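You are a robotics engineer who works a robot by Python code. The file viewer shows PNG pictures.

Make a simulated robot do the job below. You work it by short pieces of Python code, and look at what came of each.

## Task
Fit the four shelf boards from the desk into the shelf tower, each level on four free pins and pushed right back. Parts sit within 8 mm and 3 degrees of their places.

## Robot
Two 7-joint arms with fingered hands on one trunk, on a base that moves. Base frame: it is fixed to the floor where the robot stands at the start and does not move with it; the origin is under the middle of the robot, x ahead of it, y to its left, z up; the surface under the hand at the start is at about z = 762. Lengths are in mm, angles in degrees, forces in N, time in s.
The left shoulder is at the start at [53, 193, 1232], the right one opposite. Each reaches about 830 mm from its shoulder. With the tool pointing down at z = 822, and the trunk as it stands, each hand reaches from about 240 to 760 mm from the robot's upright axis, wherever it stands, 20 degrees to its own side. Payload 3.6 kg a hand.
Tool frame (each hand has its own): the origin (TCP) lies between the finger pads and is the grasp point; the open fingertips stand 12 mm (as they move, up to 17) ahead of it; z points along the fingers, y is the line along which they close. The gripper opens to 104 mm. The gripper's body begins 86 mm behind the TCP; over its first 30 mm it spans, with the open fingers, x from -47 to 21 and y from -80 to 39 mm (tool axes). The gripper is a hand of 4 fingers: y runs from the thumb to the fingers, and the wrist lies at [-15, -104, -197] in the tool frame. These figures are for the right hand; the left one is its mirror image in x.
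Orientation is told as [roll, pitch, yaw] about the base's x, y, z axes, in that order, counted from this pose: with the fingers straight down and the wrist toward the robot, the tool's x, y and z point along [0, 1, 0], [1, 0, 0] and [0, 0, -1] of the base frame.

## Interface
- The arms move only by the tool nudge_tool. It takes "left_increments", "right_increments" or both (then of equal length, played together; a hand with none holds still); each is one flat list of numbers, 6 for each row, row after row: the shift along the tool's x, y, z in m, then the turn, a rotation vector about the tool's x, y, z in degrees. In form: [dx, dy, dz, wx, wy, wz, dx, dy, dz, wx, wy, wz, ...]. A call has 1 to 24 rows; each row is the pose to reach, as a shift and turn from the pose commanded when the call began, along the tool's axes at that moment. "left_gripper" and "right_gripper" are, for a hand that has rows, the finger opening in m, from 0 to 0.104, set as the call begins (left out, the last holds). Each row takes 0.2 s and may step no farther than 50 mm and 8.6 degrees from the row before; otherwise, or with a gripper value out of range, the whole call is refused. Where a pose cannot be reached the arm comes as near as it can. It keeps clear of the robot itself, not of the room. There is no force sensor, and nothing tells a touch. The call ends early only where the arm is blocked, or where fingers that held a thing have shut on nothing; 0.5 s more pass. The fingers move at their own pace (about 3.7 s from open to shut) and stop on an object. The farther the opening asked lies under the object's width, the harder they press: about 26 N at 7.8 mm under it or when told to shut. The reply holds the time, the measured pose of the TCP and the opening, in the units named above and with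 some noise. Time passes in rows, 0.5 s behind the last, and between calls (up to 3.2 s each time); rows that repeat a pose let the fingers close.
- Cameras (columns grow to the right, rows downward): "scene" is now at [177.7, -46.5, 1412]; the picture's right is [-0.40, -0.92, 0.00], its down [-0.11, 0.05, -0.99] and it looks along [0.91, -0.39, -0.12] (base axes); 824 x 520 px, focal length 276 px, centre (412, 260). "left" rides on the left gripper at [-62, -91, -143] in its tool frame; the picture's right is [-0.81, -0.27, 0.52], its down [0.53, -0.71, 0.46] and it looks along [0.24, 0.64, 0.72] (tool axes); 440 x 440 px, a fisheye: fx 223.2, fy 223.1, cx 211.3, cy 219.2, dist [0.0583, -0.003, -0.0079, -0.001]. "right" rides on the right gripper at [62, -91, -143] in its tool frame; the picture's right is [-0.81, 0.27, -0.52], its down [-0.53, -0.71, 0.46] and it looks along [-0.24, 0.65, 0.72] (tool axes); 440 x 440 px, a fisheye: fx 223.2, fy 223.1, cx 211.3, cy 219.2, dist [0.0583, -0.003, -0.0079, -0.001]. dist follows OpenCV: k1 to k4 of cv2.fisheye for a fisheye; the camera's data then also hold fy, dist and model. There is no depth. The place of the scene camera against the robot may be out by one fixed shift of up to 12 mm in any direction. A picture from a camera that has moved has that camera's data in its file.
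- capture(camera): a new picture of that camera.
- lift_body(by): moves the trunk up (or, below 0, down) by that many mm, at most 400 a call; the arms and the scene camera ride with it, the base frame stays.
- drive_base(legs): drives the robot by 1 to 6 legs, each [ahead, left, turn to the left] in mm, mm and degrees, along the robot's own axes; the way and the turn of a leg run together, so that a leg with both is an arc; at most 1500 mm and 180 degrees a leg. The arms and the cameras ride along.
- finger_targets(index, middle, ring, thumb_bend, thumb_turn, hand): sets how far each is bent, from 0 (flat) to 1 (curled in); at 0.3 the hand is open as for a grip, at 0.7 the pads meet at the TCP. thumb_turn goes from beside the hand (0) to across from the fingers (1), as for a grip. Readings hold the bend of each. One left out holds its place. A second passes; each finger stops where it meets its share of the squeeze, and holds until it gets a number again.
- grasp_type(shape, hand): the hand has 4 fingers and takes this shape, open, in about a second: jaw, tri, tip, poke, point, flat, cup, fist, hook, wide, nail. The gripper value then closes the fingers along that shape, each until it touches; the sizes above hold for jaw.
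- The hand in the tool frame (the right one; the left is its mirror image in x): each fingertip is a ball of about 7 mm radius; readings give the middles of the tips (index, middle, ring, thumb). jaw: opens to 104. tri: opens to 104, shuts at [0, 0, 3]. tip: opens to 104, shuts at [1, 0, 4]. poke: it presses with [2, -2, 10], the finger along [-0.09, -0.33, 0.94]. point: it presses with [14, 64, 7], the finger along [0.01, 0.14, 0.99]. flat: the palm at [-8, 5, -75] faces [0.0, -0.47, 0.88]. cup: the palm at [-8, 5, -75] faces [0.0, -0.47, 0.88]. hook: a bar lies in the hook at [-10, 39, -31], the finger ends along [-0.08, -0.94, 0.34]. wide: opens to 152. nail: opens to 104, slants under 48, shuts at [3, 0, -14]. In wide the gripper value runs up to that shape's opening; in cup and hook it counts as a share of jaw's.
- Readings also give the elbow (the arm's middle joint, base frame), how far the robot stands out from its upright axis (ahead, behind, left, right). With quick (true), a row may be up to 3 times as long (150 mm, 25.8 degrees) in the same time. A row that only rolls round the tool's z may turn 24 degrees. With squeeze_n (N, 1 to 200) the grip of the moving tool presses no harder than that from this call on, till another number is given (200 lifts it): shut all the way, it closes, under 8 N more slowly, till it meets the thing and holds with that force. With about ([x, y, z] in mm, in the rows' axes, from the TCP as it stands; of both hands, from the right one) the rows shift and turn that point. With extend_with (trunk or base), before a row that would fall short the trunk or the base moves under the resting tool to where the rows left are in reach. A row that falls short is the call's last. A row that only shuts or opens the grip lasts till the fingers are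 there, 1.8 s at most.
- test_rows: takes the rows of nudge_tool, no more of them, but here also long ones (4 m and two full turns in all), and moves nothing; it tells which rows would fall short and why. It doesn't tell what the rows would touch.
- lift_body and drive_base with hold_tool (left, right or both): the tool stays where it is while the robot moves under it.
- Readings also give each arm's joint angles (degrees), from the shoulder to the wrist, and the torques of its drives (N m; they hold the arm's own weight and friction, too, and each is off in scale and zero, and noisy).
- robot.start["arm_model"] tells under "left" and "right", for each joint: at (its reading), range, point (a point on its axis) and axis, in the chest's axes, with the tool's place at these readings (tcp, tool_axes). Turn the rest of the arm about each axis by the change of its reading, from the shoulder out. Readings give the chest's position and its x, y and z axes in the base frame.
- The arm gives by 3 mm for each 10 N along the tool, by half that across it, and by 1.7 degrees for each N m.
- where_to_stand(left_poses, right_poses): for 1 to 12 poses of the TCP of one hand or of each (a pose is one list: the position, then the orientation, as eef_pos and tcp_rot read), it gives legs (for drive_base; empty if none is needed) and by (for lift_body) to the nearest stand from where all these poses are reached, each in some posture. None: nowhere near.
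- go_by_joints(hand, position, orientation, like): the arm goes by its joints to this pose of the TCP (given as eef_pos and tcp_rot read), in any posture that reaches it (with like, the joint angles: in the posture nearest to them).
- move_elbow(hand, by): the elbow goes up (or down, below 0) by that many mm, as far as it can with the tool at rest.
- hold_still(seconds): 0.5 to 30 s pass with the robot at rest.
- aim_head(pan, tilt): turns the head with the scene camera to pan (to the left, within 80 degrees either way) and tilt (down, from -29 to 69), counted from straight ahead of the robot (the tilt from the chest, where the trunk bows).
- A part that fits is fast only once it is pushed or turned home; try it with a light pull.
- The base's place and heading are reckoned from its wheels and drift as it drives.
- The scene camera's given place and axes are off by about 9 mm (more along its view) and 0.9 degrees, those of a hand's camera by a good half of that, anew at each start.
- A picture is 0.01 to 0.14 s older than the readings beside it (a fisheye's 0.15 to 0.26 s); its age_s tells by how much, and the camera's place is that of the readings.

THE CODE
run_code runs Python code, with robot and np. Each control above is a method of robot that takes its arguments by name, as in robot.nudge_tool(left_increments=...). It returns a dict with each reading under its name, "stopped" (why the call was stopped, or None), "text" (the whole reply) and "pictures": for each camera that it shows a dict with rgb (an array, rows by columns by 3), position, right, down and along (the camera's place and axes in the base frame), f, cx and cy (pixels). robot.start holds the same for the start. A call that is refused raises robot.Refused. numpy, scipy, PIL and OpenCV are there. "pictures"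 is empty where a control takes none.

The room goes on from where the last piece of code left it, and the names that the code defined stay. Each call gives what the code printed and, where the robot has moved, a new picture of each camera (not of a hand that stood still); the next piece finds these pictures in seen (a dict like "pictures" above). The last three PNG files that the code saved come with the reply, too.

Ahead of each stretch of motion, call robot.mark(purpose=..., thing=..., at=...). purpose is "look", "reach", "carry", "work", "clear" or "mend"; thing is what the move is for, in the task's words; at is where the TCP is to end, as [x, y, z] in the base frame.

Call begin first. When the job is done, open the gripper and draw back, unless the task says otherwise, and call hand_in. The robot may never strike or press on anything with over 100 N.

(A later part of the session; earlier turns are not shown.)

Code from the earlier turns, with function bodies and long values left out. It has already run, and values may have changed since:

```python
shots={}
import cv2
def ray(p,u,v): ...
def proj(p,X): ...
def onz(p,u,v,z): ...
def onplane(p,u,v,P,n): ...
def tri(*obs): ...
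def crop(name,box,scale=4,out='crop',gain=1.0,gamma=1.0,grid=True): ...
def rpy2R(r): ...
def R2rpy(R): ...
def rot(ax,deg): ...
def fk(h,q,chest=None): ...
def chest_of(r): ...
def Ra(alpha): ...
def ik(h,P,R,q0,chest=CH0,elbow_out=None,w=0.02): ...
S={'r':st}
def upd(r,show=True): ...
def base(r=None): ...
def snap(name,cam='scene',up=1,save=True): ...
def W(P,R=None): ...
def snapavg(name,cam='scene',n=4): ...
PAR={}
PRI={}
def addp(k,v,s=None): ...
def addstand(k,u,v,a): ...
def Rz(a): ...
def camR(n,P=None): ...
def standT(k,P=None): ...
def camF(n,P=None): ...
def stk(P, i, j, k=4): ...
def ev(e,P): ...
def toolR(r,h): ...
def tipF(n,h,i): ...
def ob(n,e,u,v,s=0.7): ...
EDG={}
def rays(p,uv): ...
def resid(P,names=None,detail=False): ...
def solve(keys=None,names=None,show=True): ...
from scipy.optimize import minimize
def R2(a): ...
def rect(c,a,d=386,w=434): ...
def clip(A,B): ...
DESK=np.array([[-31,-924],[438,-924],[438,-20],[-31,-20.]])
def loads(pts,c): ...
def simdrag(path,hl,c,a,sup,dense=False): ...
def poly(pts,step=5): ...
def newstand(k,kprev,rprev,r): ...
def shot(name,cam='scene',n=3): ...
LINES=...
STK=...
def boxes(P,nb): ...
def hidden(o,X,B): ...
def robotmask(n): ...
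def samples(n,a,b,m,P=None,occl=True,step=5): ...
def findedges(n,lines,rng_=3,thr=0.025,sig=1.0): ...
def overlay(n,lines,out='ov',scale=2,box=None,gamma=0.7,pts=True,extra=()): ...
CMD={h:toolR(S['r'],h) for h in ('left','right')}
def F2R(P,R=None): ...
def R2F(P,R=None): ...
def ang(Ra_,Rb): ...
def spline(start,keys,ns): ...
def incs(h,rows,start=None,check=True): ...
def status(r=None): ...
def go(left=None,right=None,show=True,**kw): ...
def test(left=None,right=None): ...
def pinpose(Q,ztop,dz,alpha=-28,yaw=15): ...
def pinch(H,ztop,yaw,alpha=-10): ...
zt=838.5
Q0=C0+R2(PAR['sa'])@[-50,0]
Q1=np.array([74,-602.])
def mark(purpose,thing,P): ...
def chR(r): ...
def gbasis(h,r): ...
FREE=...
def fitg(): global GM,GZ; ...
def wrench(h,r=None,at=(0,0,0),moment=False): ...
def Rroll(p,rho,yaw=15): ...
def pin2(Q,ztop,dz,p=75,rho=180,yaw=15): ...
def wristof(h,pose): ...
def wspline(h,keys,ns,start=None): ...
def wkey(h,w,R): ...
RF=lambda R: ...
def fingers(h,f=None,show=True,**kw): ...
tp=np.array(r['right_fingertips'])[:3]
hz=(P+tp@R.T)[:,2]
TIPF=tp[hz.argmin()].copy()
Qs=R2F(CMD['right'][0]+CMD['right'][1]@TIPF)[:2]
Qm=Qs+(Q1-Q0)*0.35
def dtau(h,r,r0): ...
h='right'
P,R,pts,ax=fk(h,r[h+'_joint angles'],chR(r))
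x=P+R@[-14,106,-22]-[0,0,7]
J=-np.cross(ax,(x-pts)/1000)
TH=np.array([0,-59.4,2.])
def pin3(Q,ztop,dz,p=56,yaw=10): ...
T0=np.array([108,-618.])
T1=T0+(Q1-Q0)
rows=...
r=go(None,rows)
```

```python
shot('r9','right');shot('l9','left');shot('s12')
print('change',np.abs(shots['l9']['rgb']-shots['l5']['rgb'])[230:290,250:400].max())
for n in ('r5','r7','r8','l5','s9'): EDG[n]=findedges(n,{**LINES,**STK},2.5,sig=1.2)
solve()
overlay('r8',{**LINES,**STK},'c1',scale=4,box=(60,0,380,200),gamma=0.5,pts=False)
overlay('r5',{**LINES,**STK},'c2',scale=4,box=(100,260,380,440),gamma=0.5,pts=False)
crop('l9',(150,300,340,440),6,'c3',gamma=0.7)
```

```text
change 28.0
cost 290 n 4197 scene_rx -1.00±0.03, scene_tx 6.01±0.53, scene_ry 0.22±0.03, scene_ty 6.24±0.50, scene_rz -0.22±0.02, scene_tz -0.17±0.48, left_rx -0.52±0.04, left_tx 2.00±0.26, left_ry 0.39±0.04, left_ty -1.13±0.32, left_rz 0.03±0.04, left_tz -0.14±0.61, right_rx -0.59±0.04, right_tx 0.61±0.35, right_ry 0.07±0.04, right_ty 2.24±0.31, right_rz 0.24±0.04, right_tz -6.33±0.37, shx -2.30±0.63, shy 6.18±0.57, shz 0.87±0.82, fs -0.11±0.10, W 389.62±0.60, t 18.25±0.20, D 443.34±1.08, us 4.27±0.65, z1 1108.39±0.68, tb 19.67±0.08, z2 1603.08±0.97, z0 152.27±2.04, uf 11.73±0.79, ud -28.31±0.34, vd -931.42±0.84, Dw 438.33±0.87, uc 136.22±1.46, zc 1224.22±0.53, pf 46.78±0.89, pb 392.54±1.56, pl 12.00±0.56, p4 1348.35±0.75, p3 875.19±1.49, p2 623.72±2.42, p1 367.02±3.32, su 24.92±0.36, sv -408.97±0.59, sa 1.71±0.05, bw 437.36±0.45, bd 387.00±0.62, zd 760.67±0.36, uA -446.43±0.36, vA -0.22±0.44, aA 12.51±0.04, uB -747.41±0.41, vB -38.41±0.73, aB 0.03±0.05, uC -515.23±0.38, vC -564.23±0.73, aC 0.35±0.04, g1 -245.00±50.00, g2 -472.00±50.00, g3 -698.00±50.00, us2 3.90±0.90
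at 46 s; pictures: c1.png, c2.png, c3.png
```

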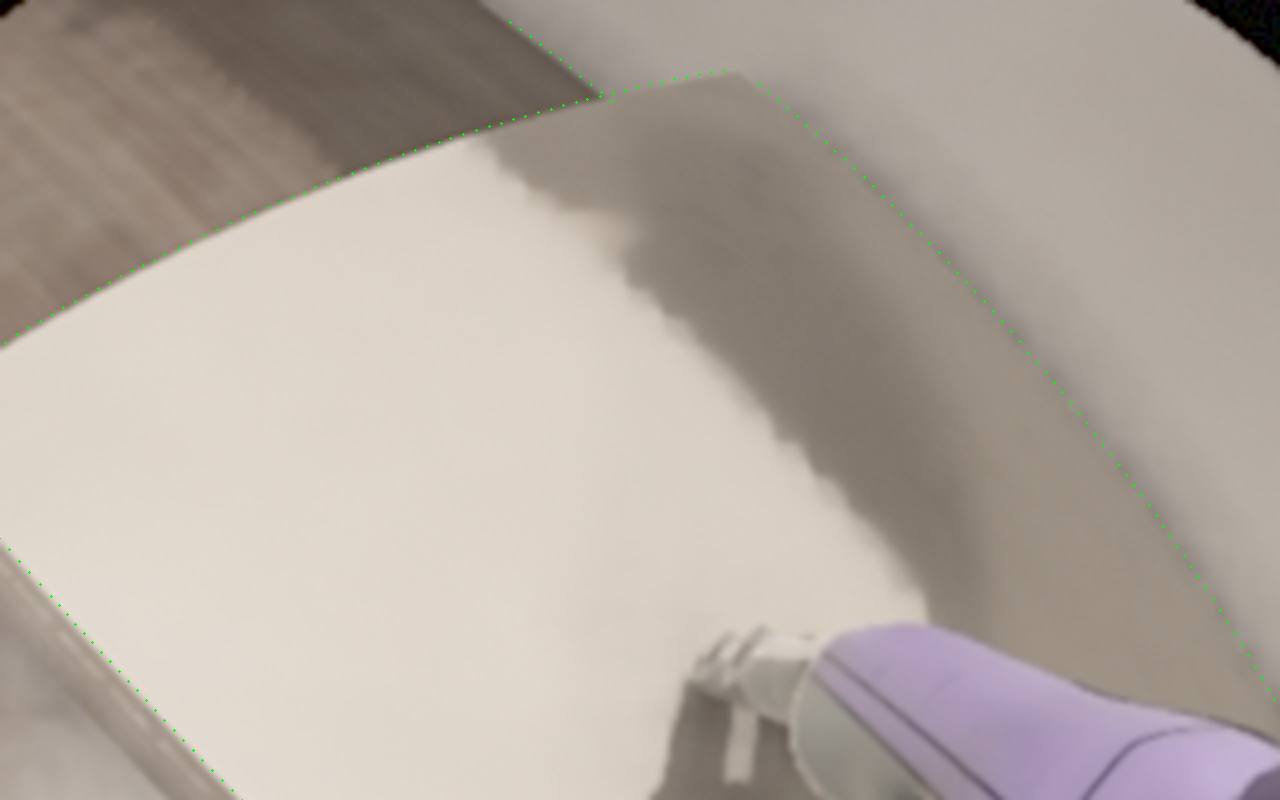

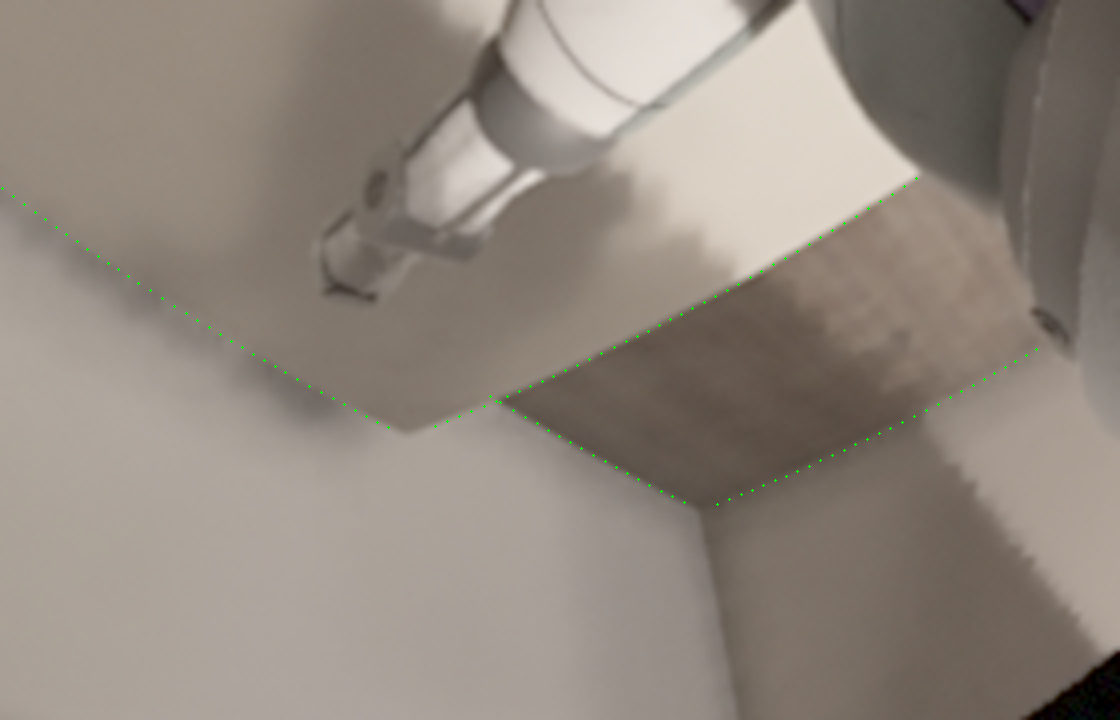

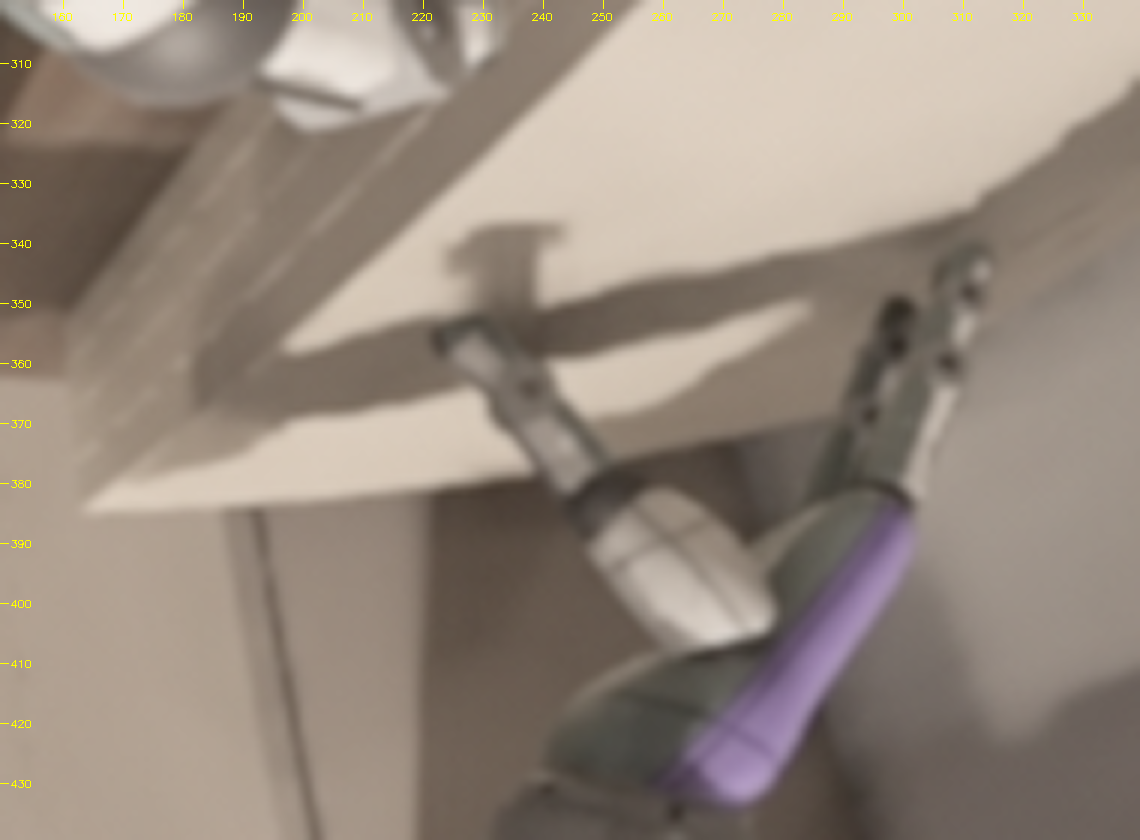

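```python
BW,BD=PAR['bw'],PAR['bd']
C0=((stk(PAR,0,0)+stk(PAR,1,1))/2)[:2]; SUP=rect(C0,PAR['sa'],BD,BW)
def supp(c,a,sup,dense):
    pts=clip(rect(c,a,BD,BW),sup)
    if dense:
        g=np.stack(np.meshgrid(np.arange(-28,440,22.),np.arange(-920,0,22.)),-1).reshape(-1,2); ok=np.ones(len(g),bool)
        for i in range(len(pts)):
            p,q=pts[i],pts[(i+1)%len(pts)]; ok&=((q[0]-p[0])*(g[:,1]-p[1])-(q[1]-p[1])*(g[:,0]-p[0]))>=-1e-6
        pts=g[ok]
    w=loads(pts,c); return pts[w>0],w[w>0]/w.sum()
def sim2(pegs,c,a,sup,dense=False,Wf=8,mup=0.35,k=1.2):
    tr=[];N=[0,0];prev=pegs[0]
    for pg in pegs:
        pts,w=supp(c,a,sup,dense); rr=pts-c; lp0=[R2(-a)@(p-c) for p in prev]
        def parts(x):
            an=a+np.degrees(x[2]/250); l=[R2(-an)@(p-c-x[:2]) for p in pg]
            return an,l,[max(0,BD/2+7-l[0][0]),max(0,l[1][0]+BD/2+7)]
        def E(x):
            an,l,pen=parts(x); om=x[2]/250
            return Wf*(np.sqrt((x[0]-om*rr[:,1])**2+(x[1]+om*rr[:,0])**2+1e-3)*w).sum()+sum(k/2*pen[i]**2+mup*N[i]*np.sqrt((l[i][1]-lp0[i][1])**2+1e-3) for i in (0,1))
        x=minimize(E,np.zeros(3),method='BFGS').x
        a,l,pen=parts(x); c=c+x[:2]; N=[k*p for p in pen]; prev=pg; kk=rect(c,a,BD,BW)
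        tr.append([*c,a,*N,l[0][1],l[1][1],kk[:,0].max(),kk[:,1].min()])
    return np.array(tr)
hb,fb=-90,135
H0=C0+R2(PAR['sa'])@[BD/2+9,hb]
for sn,sup in (('stack',SUP),('desk',DESK)):
    for dense in (False,True):
        pg=[(H0+np.array([-160,0])*s,np.array([-900,-500.])) for s in np.linspace(0,1,33)]
        t1=sim2(pg,C0,PAR['sa'],sup,dense); c1,a1=t1[-1,:2],t1[-1,2]; cf=np.array([82,-600.])
        pg=[]
        for s in np.linspace(0,1,70):
            c=c1+(cf-c1)*s; a=a1+(-92-a1)*s
            pg.append((c+R2(a)@[BD/2+5,t1[-1,5]],c+R2(a)@[-BD/2-7,fb]))
        t2=sim2(pg,c1,a1,sup,dense)
        print(sn,dense,'after pull',t1[-1,:6],'| end',t2[-1,:7],'Nmax',t2[:,3:5].max(0),'cu min',t2[:,0].min().round(),'umax',max(t1[:,7].max(),t2[:,7].max()).round(),'vmin',min(t1[:,8].min(),t2[:,8].min()).round())
```

```text
stack False after pull [  93.8 -584.9   -9.9    7.4    0.   -88.7] | end [  81.5 -599.9  -89.9    6.2    6.1  -95.3  142.5] Nmax [6.2 6.1] cu min 82.0 umax 425.0 vmin -883.0
stack True after pull [ 106.6 -569.5  -15.9    7.3    0.   -86.3] | end [  83.7 -598.8  -91.     2.8    4.4  -91.5  136.9] Nmax [3.9 4.4] cu min 84.0 umax 425.0 vmin -872.0
desk False after pull [  90.9 -589.2   -8.4    7.5    0.   -89. ] | end [  82.  -600.2  -89.5    7.6    7.1  -97.6  143.6] Nmax [7.6 7.2] cu min 82.0 umax 425.0 vmin -886.0
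desk True after pull [ 103.4 -572.9  -14.4    7.4    0.   -87.3] | end [  83.1 -599.3  -90.7    4.     4.6  -93.   138.5] Nmax [4.7 4.6] cu min 83.0 umax 425.0 vmin -875.0
at 46 s; pictures: none, as the robot has not moved
```

```python
zt=PAR['zd']+4*PAR['tb']; print(zt)
HT=np.array([-11,51.5,4.]); PH=33
def hookR(yaw): return Rroll(PH,180,yaw)
prehook=(np.array([783,-147,zt+32])-hookR(1.4)@HT,hookR(1.4))
FT=np.array([11,59,4.])
def fenceR(yaw): return Rz(yaw)@Ra(-28)
prefence=(np.array([360,100,zt-7.5])-fenceR(-12)@FT,fenceR(-12))
print(ik('right',*prehook,S['r']['right_joint angles']),ik('left',*prefence,S['r']['left_joint angles']))
Rr=spline(CMD['right'],[(CMD['right'][0]+[5,0,42],CMD['right'][1]),(prehook[0]+[0,0,38],prehook[1])],[2,7])
L=spline(CMD['left'],[prefence],[9])
print([round((p+R@[-11,106,-19])[2]-7-zt) for p,R in Rr],[round((p+R@TH)[2]-7-zt) for p,R in Rr])
test(L+[prefence]*2,Rr+[prehook,(prehook[0]-[0,0,100],prehook[1])])
```

```text
839.3651498330805
(array([ 80.1,  20.6, -71.1,  53.4,  14.4, -33.9,  59.5]), np.float64(0.010503971854174165)) (array([  38.6,   38.9,  -51.8,  137.5,   18.7,  -95.9, -127.6]), np.float64(0.010533823187369682))
[24, 41, 53, 64, 74, 83, 91, 98, 103] [12, 28, 31, 32, 33, 32, 31, 29, 27]
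right hand would fall short: row 11 (row 11: the arm is stretched; short by 10.0 mm and 0.0 degrees; the last pose is in reach with the trunk moved by -100.0 mm; with extend_with the robot looks for a place from which the rows are in reach)
left fingertips at the last pose, as now bent (base frame): [[194.0, -501.0, 853.0], [187.0, -516.0, 853.0], [177.0, -529.0, 854.0], [221.0, -520.0, 916.0]]
right fingertips at the last pose, as now bent (base frame): [[573.0, -827.0, 810.0], [581.0, -851.0, 812.0], [567.0, -870.0, 809.0], [436.0, -818.0, 735.0]]
at 46 s; pictures: scene
```

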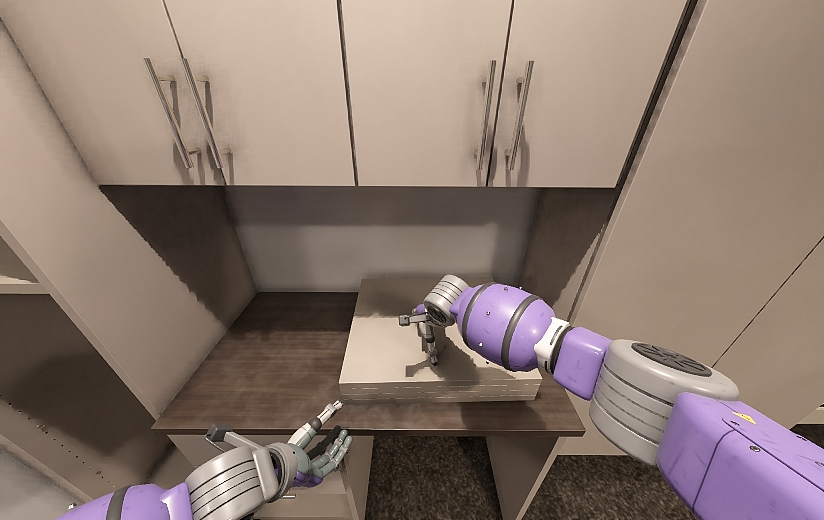

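```python
mark('reach','rear edge of the top shelf board',prehook[0]+[160,0,-35])
r=go(L,Rr,left_gripper=0.104,show=False); FREE+= [('left',r),('right',r)]
r=fingers('right',0.36,thumb_turn=0.0,thumb_bend=0.1)
rprev=S['r']
r=upd(robot.drive_base(legs=[[150,0,0]]),False); newstand('D','C',rprev,r); status()
shot('s13');shot('l10','left');shot('r10','right')
```

```text
right None [0.34, 0.25, 0.24, 0.23, 0.66] [[6.1, 56.3, 2.7], [-12.3, 66.5, 6.3], [-28.5, 67.8, -1.5], [46.4, -71.2, -12.5]] 119.0
stand D [-359.2, -563.9, -0.1]
t 52.2 stopped: None base [-42.7, -566.1, -12.7] chest [-7.5, -573.4, 1238.7]
  l F [  22.6 -457.2  885.7] err [-4.2  1.3 -0.1] [-0.2  0.   0.3] w 96.6 [0.31, 0.3, 0.3, 0.35, 0.97] 
      q [37.0, 37.8, -50.6, 138.1, 17.6, -96.9, -128.6] tau [7.03, 3.04, 3.78, 5.23, -0.34, 0.14, 0.13] 
      tips [[-5.5, 56.9, 2.8], [10.9, 58.7, 3.2], [28.4, 59.5, 0.8], [0.0, -59.3, 1.1]]
  r F [ 372.8 -698.8  895.3] err [-0.9  3.  -0.1] [ 0.1 -0.1  0.2] w 145.7 [0.36, 0.36, 0.36, 0.17, 0.08] 
      q [84.5, 24.9, -75.0, 61.3, 18.9, -38.8, 60.7] tau [17.22, 1.71, 4.83, 3.33, -0.42, 0.48, 0.15] 
      tips [[5.5, 50.9, 5.0], [-10.8, 51.1, 3.7], [-27.1, 52.3, -0.2], [106.3, -44.4, -76.7]]
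at 55 s; pictures: scene, right, left
```

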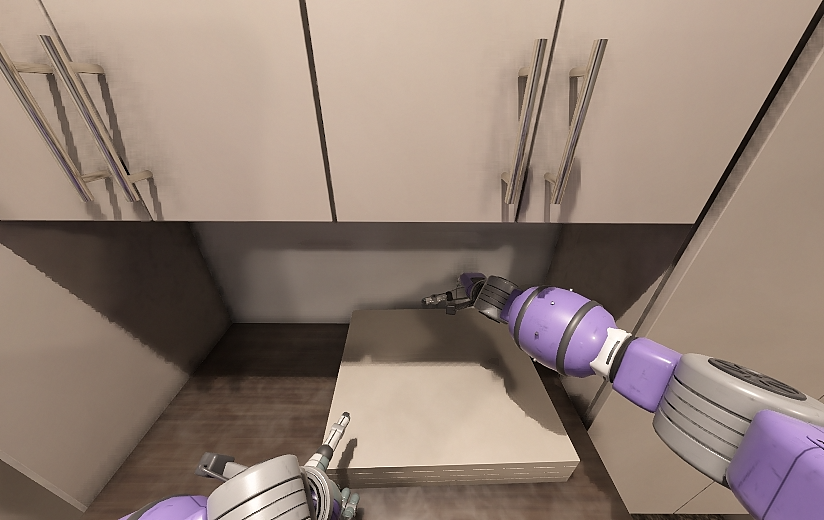

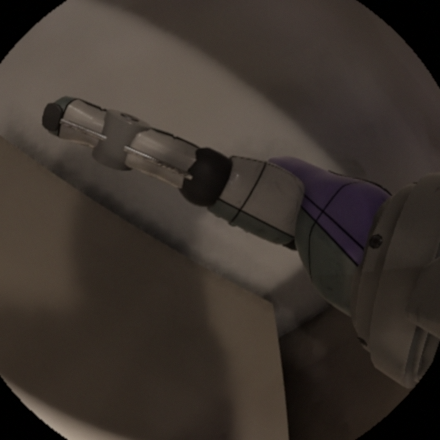

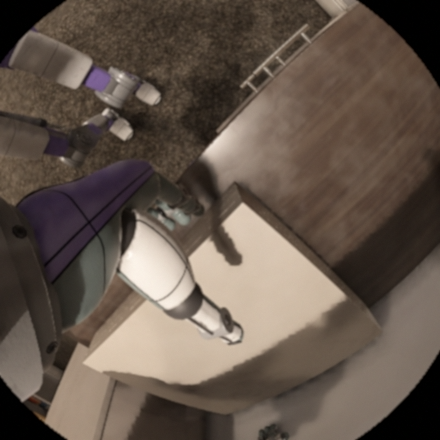

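```python
def localize(names,lines,rngs=(4,2.5,1.5),extra=()):
    k=S['stand']
    for i,rg in enumerate(rngs):
        for n in names: EDG[n]=findedges(n,lines,rg,sig=1.2)
        solve(['u'+k,'v'+k,'a'+k]+list(extra),names,show=i==len(rngs)-1)
shots['r10']['masks']=[[[30,90],[130,100],[280,150],[300,255],[200,215],[40,145]]]
localize(['s13','l10','r10'],{**LINES,**STK})
for d in resid(PAR,['s13','l10','r10'],True): print(d)
def tipsF(h,r=None):
    r=r or S['r']; P,R=R2F(*toolR(r,h)); return P+np.array(r[h+'_fingertips'])@R.T
def freshtips():
    t=robot.test_rows(left_increments=[0]*6,right_increments=[0]*6); o,B=base()
    return {h:np.array([R2F(B.T@(np.array(x)-o)) for x in t[h+' fingertips at the last pose, as now bent (base frame)']]) for h in ('left','right')}
print(tipsF('right'),tipsF('left')); print(freshtips())
overlay('s13',{**LINES,**STK},'c1',extra=list(tipsF('right'))+list(tipsF('left')))
overlay('r10',{**LINES,**STK},'c2',gamma=0.5)
```

```text
cost 27 n 492 uD -360.24±0.19, vD -561.49±0.48, aD -0.27±0.05
('s13', ('0,0,10', '0,0,1900'), array([ 0.2,  0. , 16. ]))
('s13', ('ud,-t,zd', 'Dw,-t,zd'), array([-0.1,  0.1, 44. ]))
('s13', ('Dw,-t,zd', 'Dw,vd,zd'), array([-0.1,  0.1, 20. ]))
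('s13', ('uc,-t,zc', 'uc,vd,zc'), array([  0.3,   0.1, 131. ]))
('s13', ('stk(0,0)', 'stk(0,1)'), array([-0.2,  0.1, 42. ]))
('s13', ('stk(0,0)', 'stk(1,0)'), array([-0.1,  0. , 21. ]))
('s13', ('stk(0,1)', 'stk(1,1)'), array([-1.1,  0. , 10. ]))
('s13', ('stk(1,0)', 'stk(1,1)'), array([ 0.7,  0.2, 10. ]))
('l10', ('uf,0,0', 'uf,W,0'), array([-0.6,  0.2,  6. ]))
('l10', ('ud,-t,zd', 'ud,vd,zd'), array([-0.1,  0.4, 20. ]))
('l10', ('ud,vd,zd', 'Dw,vd,zd'), array([0.3, 0.5, 4. ]))
('l10', ('Dw,-t,zd', 'Dw,vd,zd'), array([-0.1,  0.3, 17. ]))
('l10', ('stk(0,0)', 'stk(0,1)'), array([-0.2,  0.1, 27. ]))
('l10', ('stk(0,0)', 'stk(1,0)'), array([ 0.3,  0.3, 30. ]))
('l10', ('stk(0,1)', 'stk(1,1)'), array([ 0.7,  0.2, 23. ]))
('l10', ('stk(1,0)', 'stk(1,1)'), array([-0.1,  0.2, 24. ]))
('r10', ('ud,vd,zd', 'Dw,vd,zd'), array([ 0.7,  0.4, 11. ]))
('r10', ('stk(0,1)', 'stk(1,1)'), array([-0.6,  0.2, 24. ]))
('odo', 'AB', array([-0.3, -3.4,  0.1]))
('odo', 'BC', array([ 1.4,  2.2, -0.1]))
('odo', 'CD', array([-1. ,  2.4, -0.2]))
[[ 420.6 -692.5  908.2]
 [ 420.7 -708.8  909.5]
 [ 420.9 -725.1  913.5]
 [ 300.6 -594.6  952.1]] [[  -0.6 -446.   834.1]
 [  -4.5 -462.   832.4]
 [ -10.6 -478.5  832.9]
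 [  50.2 -462.   937.5]]
{'left': array([[  -0.1, -445.1,  835. ],
       [  -3.5, -462.3,  832. ],
       [ -10.3, -478.1,  833. ],
       [  50.6, -461.6,  938. ]]), 'right': array([[ 420.7, -691.3,  909. ],
       [ 420.5, -708.7,  909. ],
       [ 421. , -725. ,  913. ],
       [ 298.8, -593.2,  963. ]])}
at 57 s; pictures: scene, c1.png, c2.png
```

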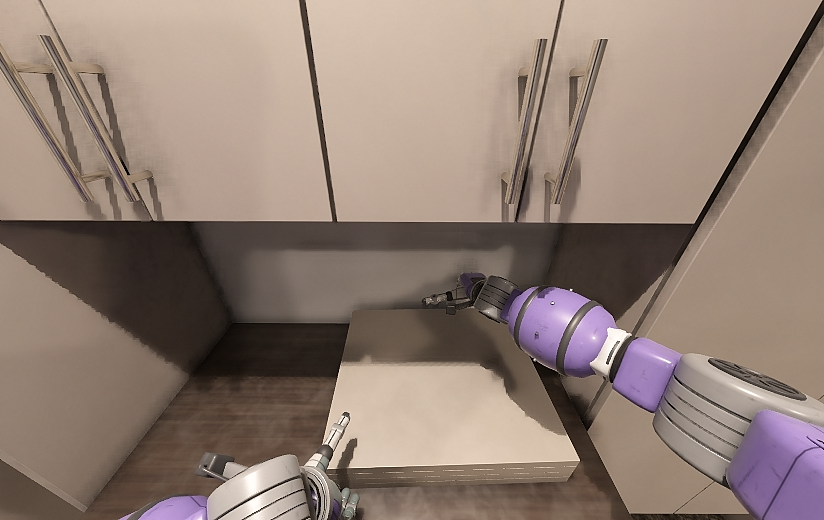

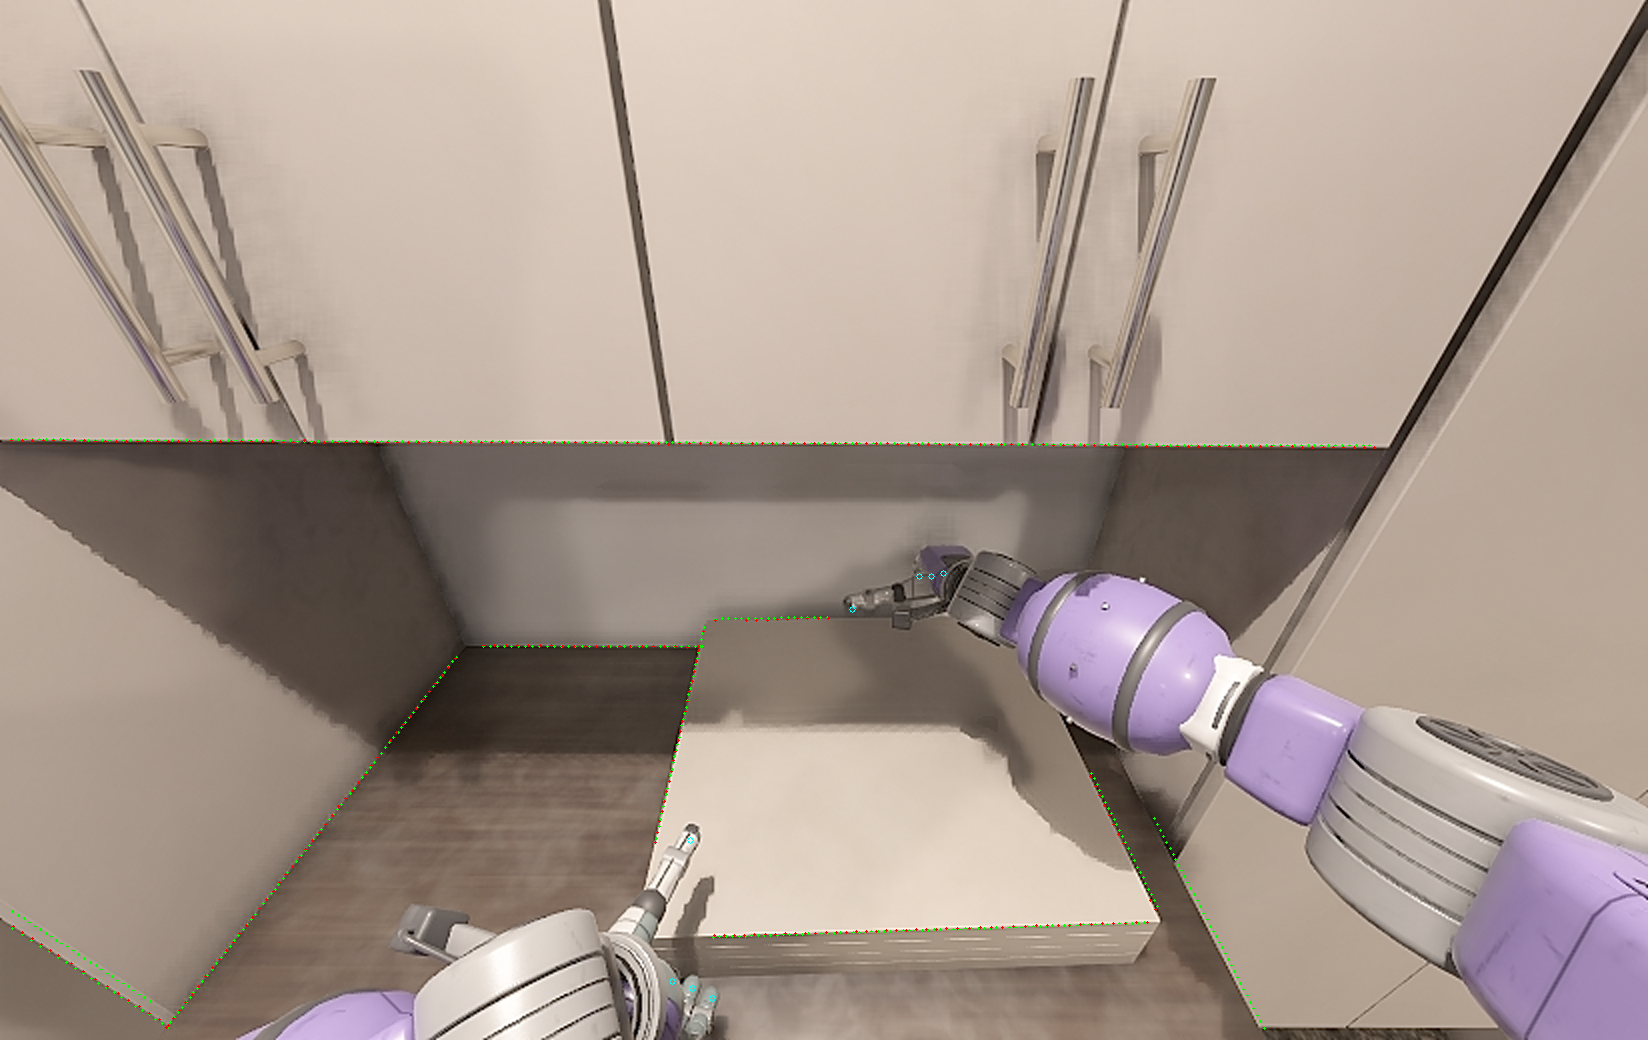

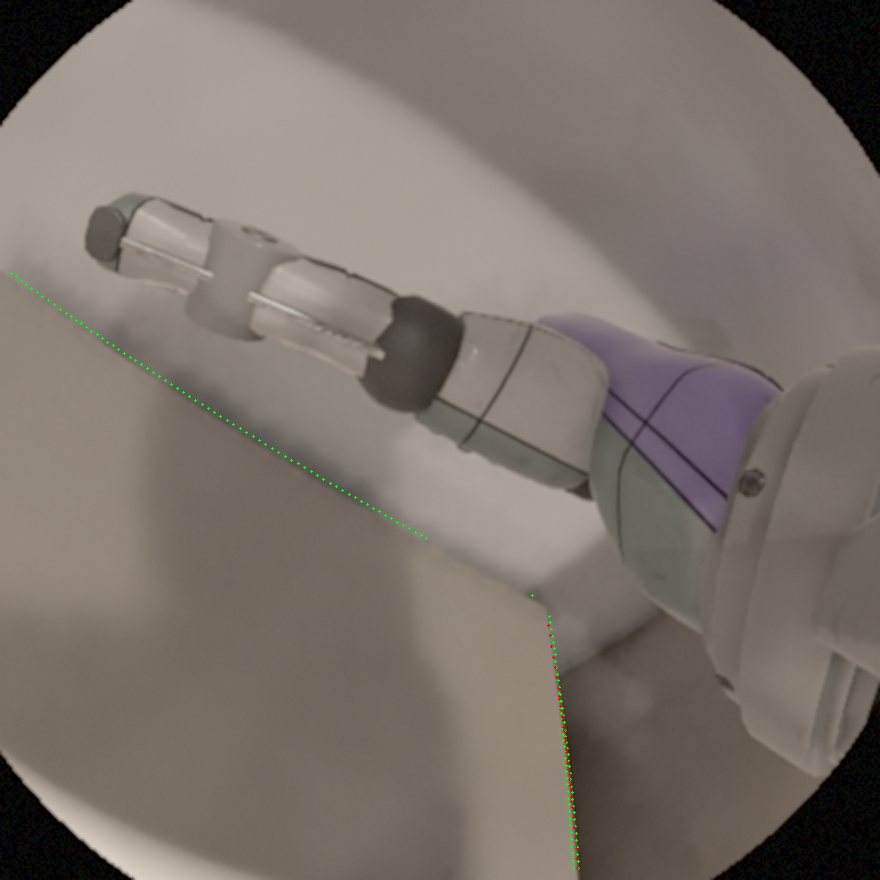

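```python
HTs=np.array([[5.6,51,4.5],[-10.8,51.2,4],[-27.2,52.3,-0.2]])
def hookR(yaw): return Rz(yaw)@rot('x',6)@Rroll(PH,180,0)
def hookpose(H,z,yaw): R=hookR(yaw); return F2R(np.r_[H,z]-R@HTs[1],R)
Hk=np.array([430.0,-709])
rows=spline(CMD['right'],[hookpose(Hk,zt+14,1),hookpose(Hk,zt-8,1)],[3,3])
r=go(None,rows); print(tipsF('right'),wrench('right',at=HTs[1]))
shot('r11','right');shot('l11','left')
crop('l11',(200,360,340,440),6,'c1',gamma=0.6)
```

```text
t 60.7 stopped: None base [-42.5, -566.1, -12.7] chest [-8.4, -571.7, 1238.9]
  l F [  21.9 -456.   886.6] err [-4.3  1.5  0.8] [-0.2  0.   0.3] w 96.6 [0.31, 0.3, 0.3, 0.35, 0.97] 
      q [37.0, 37.8, -50.6, 138.1, 17.6, -96.8, -128.6] tau [6.78, 3.12, 3.75, 5.2, -0.32, 0.14, 0.12] 
      tips [[-5.5, 56.9, 2.8], [10.9, 58.7, 3.2], [28.4, 59.5, 0.8], [0.0, -59.3, 1.1]]
  r F [ 377.5 -695.3  817.7] err [-2.9  2.4 -1. ] [-0.1 -0.8  0.5] w 150.1 [0.36, 0.35, 0.36, 0.14, 0.0] 
      q [78.5, 16.1, -71.2, 40.3, 14.3, -20.9, 63.1] tau [17.8, 3.01, 3.96, 1.32, -0.35, 0.31, 0.24] 
      tips [[5.5, 50.9, 5.0], [-10.7, 52.5, 4.0], [-27.1, 52.3, -0.2], [108.1, -42.6, -87.1]]
[[ 426.7 -689.8  831.7]
 [ 428.3 -706.1  831.5]
 [ 427.  -722.8  833.7]
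 [ 303.8 -596.5  894.6]] [-17.6  -0.1   9.1  -0.1  -0.    0. ]
at 62 s; pictures: scene, right, c1.png
```

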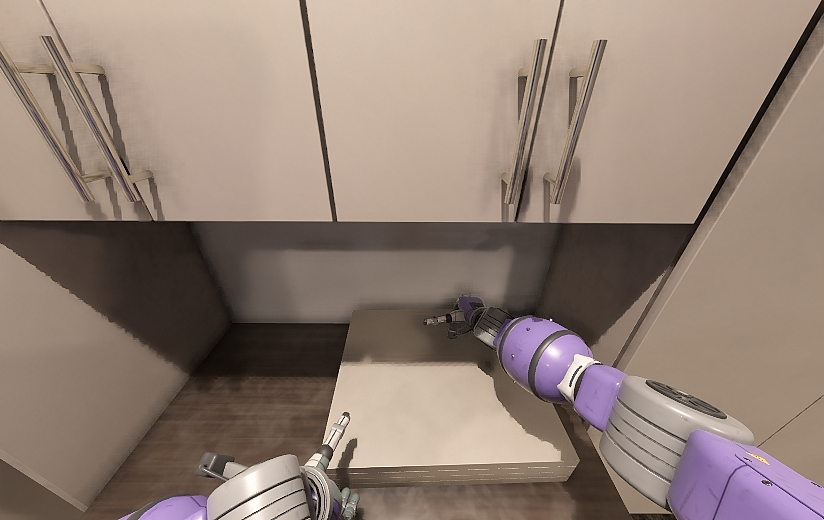

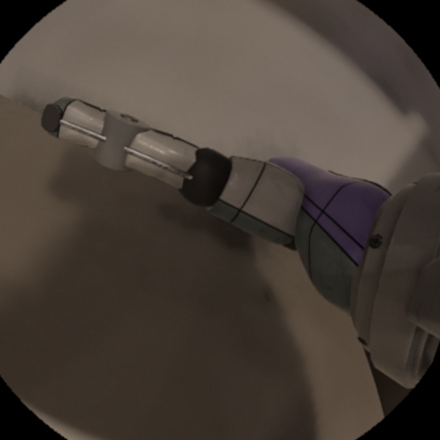

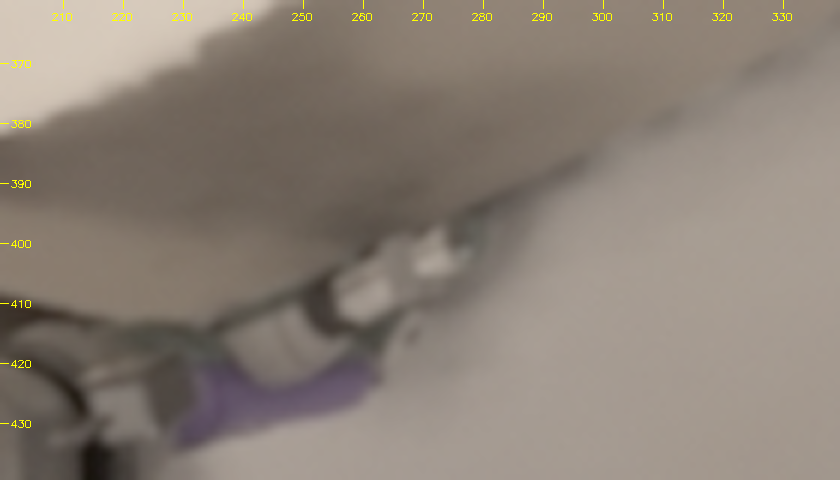

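```python
mark('work','pull the top shelf board out',CMD['right'][0]-[160,0,0])
rprev=S['r']
r=upd(robot.drive_base(legs=[[-155,0,0]]),False); newstand('E','D',rprev,r); status(); print(tipsF('right'),wrench('right',at=HTs[1]))
shot('s14');shot('l12','left');shot('r12','right')
```

```text
stand E [-514.1, -560.1, 0.3]
t 64.8 stopped: None base [-192.5, -531.6, -12.1] chest [-159.5, -539.5, 1238.2]
  l F [-133.9 -456.1  886.7] err [-5.1 -3.9  0.9] [-0.1  0.  -0.1] w 96.6 [0.31, 0.3, 0.3, 0.35, 0.97] 
      q [37.0, 37.8, -50.6, 138.1, 17.6, -96.9, -128.6] tau [7.02, 2.32, 3.72, 5.11, -0.32, 0.17, 0.13] 
      tips [[-5.5, 56.9, 2.8], [10.9, 58.7, 3.2], [28.4, 59.5, 0.8], [0.0, -59.3, 1.1]]
  r F [ 223.1 -693.4  816.3] err [-4.7 -4.8 -2.4] [ 0.1 -0.2 -0.1] w 152.0 [0.35, 0.36, 0.36, 0.11, 0.0] 
      q [78.9, 15.7, -71.8, 39.4, 16.2, -21.0, 62.1] tau [17.8, 0.59, 3.18, 3.04, -0.1, 0.63, 0.06] 
      tips [[5.3, 53.3, 2.8], [-11.3, 51.8, 4.7], [-28.1, 52.6, -0.2], [108.2, -42.1, -88.3]]
[[ 274.  -688.5  832.7]
 [ 273.7 -704.7  828.6]
 [ 273.2 -722.   831.7]
 [ 150.4 -594.9  895.6]] [-6.8 -1.6  4.4 -0.  -0.   0. ]
at 68 s; pictures: scene, right, left
```

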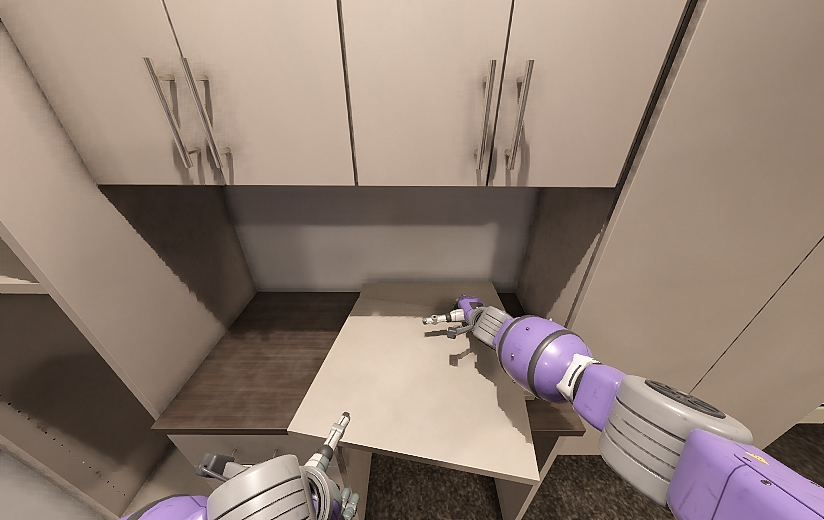

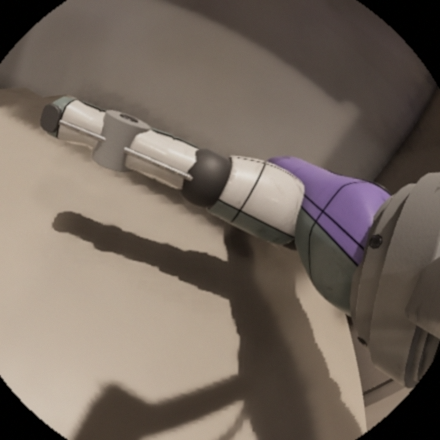

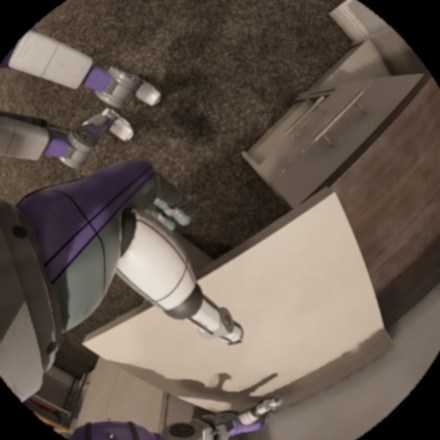

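```python
def bpose(P,k): return np.array([P[k+'u'],P[k+'v'],P[k+'z']]),Rz(P[k+'a'])@cv2.Rodrigues(np.radians([0,P[k+'p'],0.]))[0]@cv2.Rodrigues(np.radians([P[k+'r'],0,0.]))[0]
def bpt(k,i,j,dz=0):
    def f(P):
        c,R=bpose(P,k); return c+R@np.array([i*P['bw']/2,j*P['bd']/2,-dz*P['tb']])
    return f
def blines(k):
    return {'Bf':(bpt(k,-1,-1),bpt(k,-1,1)),'Bb':(bpt(k,1,-1),bpt(k,1,1)),'Bl':(bpt(k,-1,1),bpt(k,1,1)),'Br':(bpt(k,-1,-1),bpt(k,1,-1))}
def newboard(k,u,v,z,a,p=0,r=0):
    for c,x in zip('uvzapr',(u,v,z,a,p,r)): PAR[k+c]=float(x); PRI[k+c]=(float(x),50 if c in 'uvz' else 10)
def bmask(n,k):
    c=camF(n); cs=[bpt(k,i,j,dz)(PAR) for dz in (0,1) for i,j in ((-1,-1),(1,-1),(1,1),(-1,1))]
    pts=np.vstack([np.linspace(cs[o+i],cs[o+(i+1)%4],20) for o in (0,4) for i in range(4)]); uv=proj(c,pts); uv=uv[~np.isnan(uv[:,0])]
    m=uv.mean(0); d=uv-m; uv=uv+d/np.linalg.norm(d,axis=1)[:,None]*8
    return cv2.convexHull(np.clip(uv,-3000,3000).astype(np.int32))[:,0].tolist()
def fitboard(k,names,free='uva',rngs=(5,3,2,1.5),lines=None,stand=True,bl=None):
    s=S['stand']; lines=LINES if lines is None else lines
    for i,rg in enumerate(rngs):
        for n in names:
            m0=shots[n].get('masks',[]); shots[n]['masks']=m0+[bmask(n,k)]
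            e=findedges(n,lines,min(rg,4),sig=1.2); shots[n]['masks']=m0
            EDG[n]=e+findedges(n,bl or blines(k),rg,sig=1.0)
        solve((['u'+s,'v'+s,'a'+s] if stand else [])+[k+c for c in free],names,show=i==len(rngs)-1)
def shots3(i,nb,thumb=False):
    ns=['s%s'%i,'l%s'%i,'r%s'%i]
    for n,c in zip(ns,('scene','left','right')): shot(n,c); shots[n]['nb']=nb
    if thumb: shots[ns[2]]['masks']=[[[30,90],[130,100],[280,150],[300,255],[200,215],[40,145]]]
    return ns
ns=shots3(15,3,True)
c=camF('s15'); A=onz(c,287,428,zt); Bc=onz(c,539,478,zt); print(A,Bc,np.linalg.norm(A-Bc))
d=(A-Bc)/np.linalg.norm(A-Bc); cc=(A+Bc)/2+np.array([d[1],-d[0],0])*BD/2
newboard('b1',cc[0],cc[1],zt,np.degrees(np.arctan2(d[1],d[0])))
fitboard('b1',ns)
overlay('s15',{**LINES,**blines('b1')},'c1',extra=list(tipsF('right'))+list(tipsF('left')))
c,R=bpose(PAR,'b1'); print((tipsF('right')-c)@R,(tipsF('left')-c)@R)
```

```text
[ -67.9 -336.6  839.4] [-142.4 -764.6  839.4] 434.3906338745112
cost 17 n 510 uE -512.75±0.65, vE -561.67±1.29, aE 0.35±0.08, b1u 82.84±0.71, b1v -586.62±0.75, b1a 80.13±0.11
[[ -68.6 -207.4   -6.7]
 [ -84.7 -209.9  -10.8]
 [-101.8 -212.4   -7.7]
 [   2.4  -69.6   56.2]] [[ 96.4 258.4  -4.2]
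 [ 80.  259.4  -6. ]
 [ 62.6 262.5  -5.5]
 [ 89.5 205.5  99.2]]
at 72 s; pictures: c1.png
```

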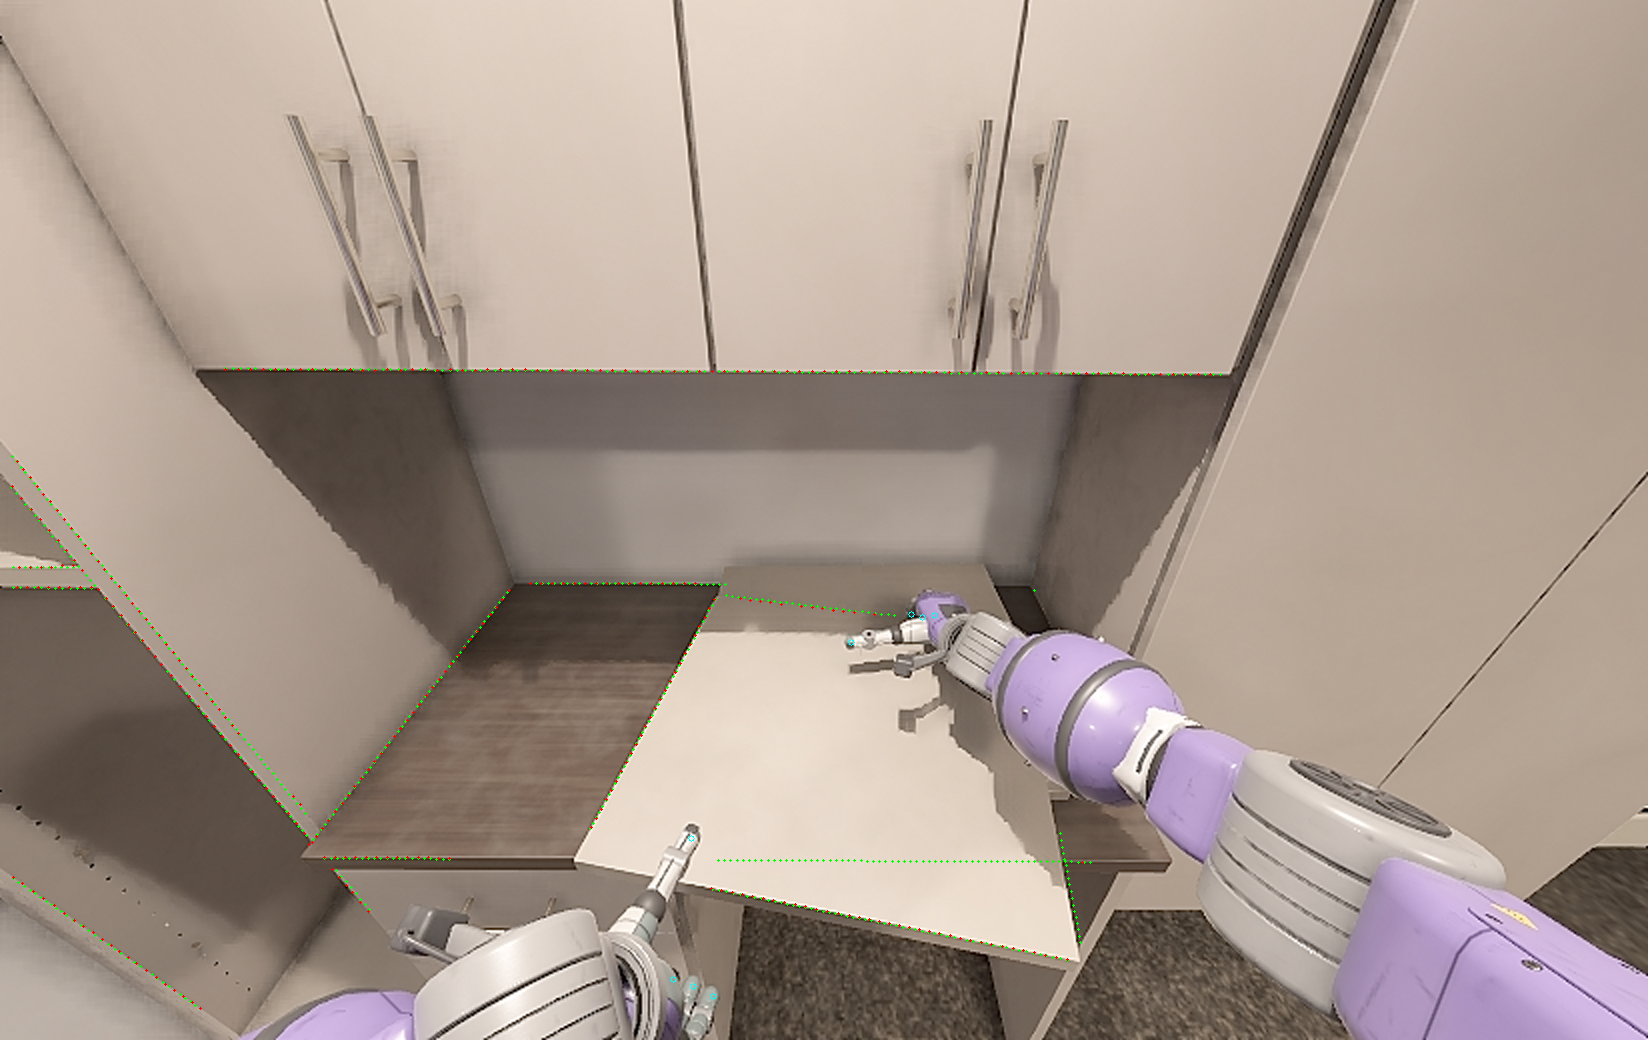

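```python
def sync(*hs):
    for h in hs or ('left','right'): CMD[h]=toolR(S['r'],h)
FTs=np.array([[-5.6,57.5,3],[11,58.7,3.8],[28,59.5,0.5]])
def pegpose(c,a,z,X,side,R,T,off=6):
    Rb=Rz(a); n=Rb[:,1]*side; tips=T@R.T
    P=np.r_[c,z]+Rb[:,0]*X+n*(BD/2+off)-tips[1]
    P=P-n*((tips-tips[1])@n).min()
    return F2R(P,R)
def couple(c1,a1,cf,hx,fx,zt,n=20,af=-1.5):
    s=np.linspace(0,1,n+1); s=0.5*s+0.5*(3*s**2-2*s**3); L=[];Rr=[]
    for k in s:
        c=c1+(cf-c1)*k; a=a1+(af-a1)*k
        Rr.append(pegpose(c,a,zt-9,hx,-1,hookR(-3-42*k),HTs)); L.append(pegpose(c,a,zt-8.5,fx,1,fenceR(-12-38*k),FTs))
    return L,Rr
sync()
c1=np.array([PAR['b1u'],PAR['b1v']]); CL,CR=couple(c1,PAR['b1a'],np.array([84,-592.]),-85,130,zt)
L=spline(CMD['left'],[CL[0]],[3])+CL[1:]; Rr=spline(CMD['right'],[CR[0]],[3])+CR[1:]
test(L,Rr)
mark('work','turn the top shelf board a quarter turn',Rr[-1][0])
r=go(L[:11],Rr[:11]); print(wrench('left',at=FTs[1]),wrench('right',at=HTs[1]))
```

```text
left hand would fall short: row 14, 15, 16, 17, 18, 19, 20, 21, 22, 23 (row 14: joint 7 at its end (1 is at the shoulder); short by 4.0 mm and 0.0 degrees; the last pose is in reach with the trunk moved by -100.0 mm; with extend_with the robot looks for a place from which the rows are in reach)
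left fingertips at the last pose, as now bent (base frame): [[575.0, -511.0, 833.0], [560.0, -519.0, 830.0], [544.0, -524.0, 831.0], [594.0, -561.0, 936.0]]
right fingertips at the last pose, as now bent (base frame): [[265.0, -866.0, 834.0], [250.0, -875.0, 832.0], [235.0, -884.0, 834.0], [281.0, -713.0, 898.0]]
t 76.9 stopped: None base [-192.8, -531.6, -12.1] chest [-159.9, -540.0, 1239.5]
  l F [  40.9 -358.5  884.1] err [-1.2  1.9 -0.4] [ 0.2  0.8 -0.1] w 97.1 [0.31, 0.29, 0.29, 0.35, 0.97] 
      q [54.4, 45.1, -40.9, 102.6, 49.6, -74.4, -168.4] tau [15.37, 3.21, 7.51, 5.21, -0.57, 1.97, 0.17] 
      tips [[-5.6, 58.6, 2.1], [11.8, 60.5, 2.8], [28.3, 60.9, -0.2], [-0.7, -59.9, 0.7]]
  r F [ 143.8 -762.3  821.3] err [ 2.4 -2.9  3.6] [ 0.  -0.4 -0.4] w 150.3 [0.35, 0.36, 0.36, 0.09, 0.01] 
      q [64.4, 30.6, -61.4, 75.4, -5.3, -53.9, 84.8] tau [10.92, -0.32, 2.41, 5.85, 0.5, 0.43, -0.13] 
      tips [[8.2, 52.7, 4.0], [-11.3, 51.8, 4.7], [-28.1, 52.6, -0.2], [108.0, -42.2, -88.5]]
[-6.3  2.8 -1.1 -0.  -0.  -0. ] [ 7.8 -4.7  1.2  0.1 -0.  -0. ]
at 77 s; pictures: scene, right, left
```

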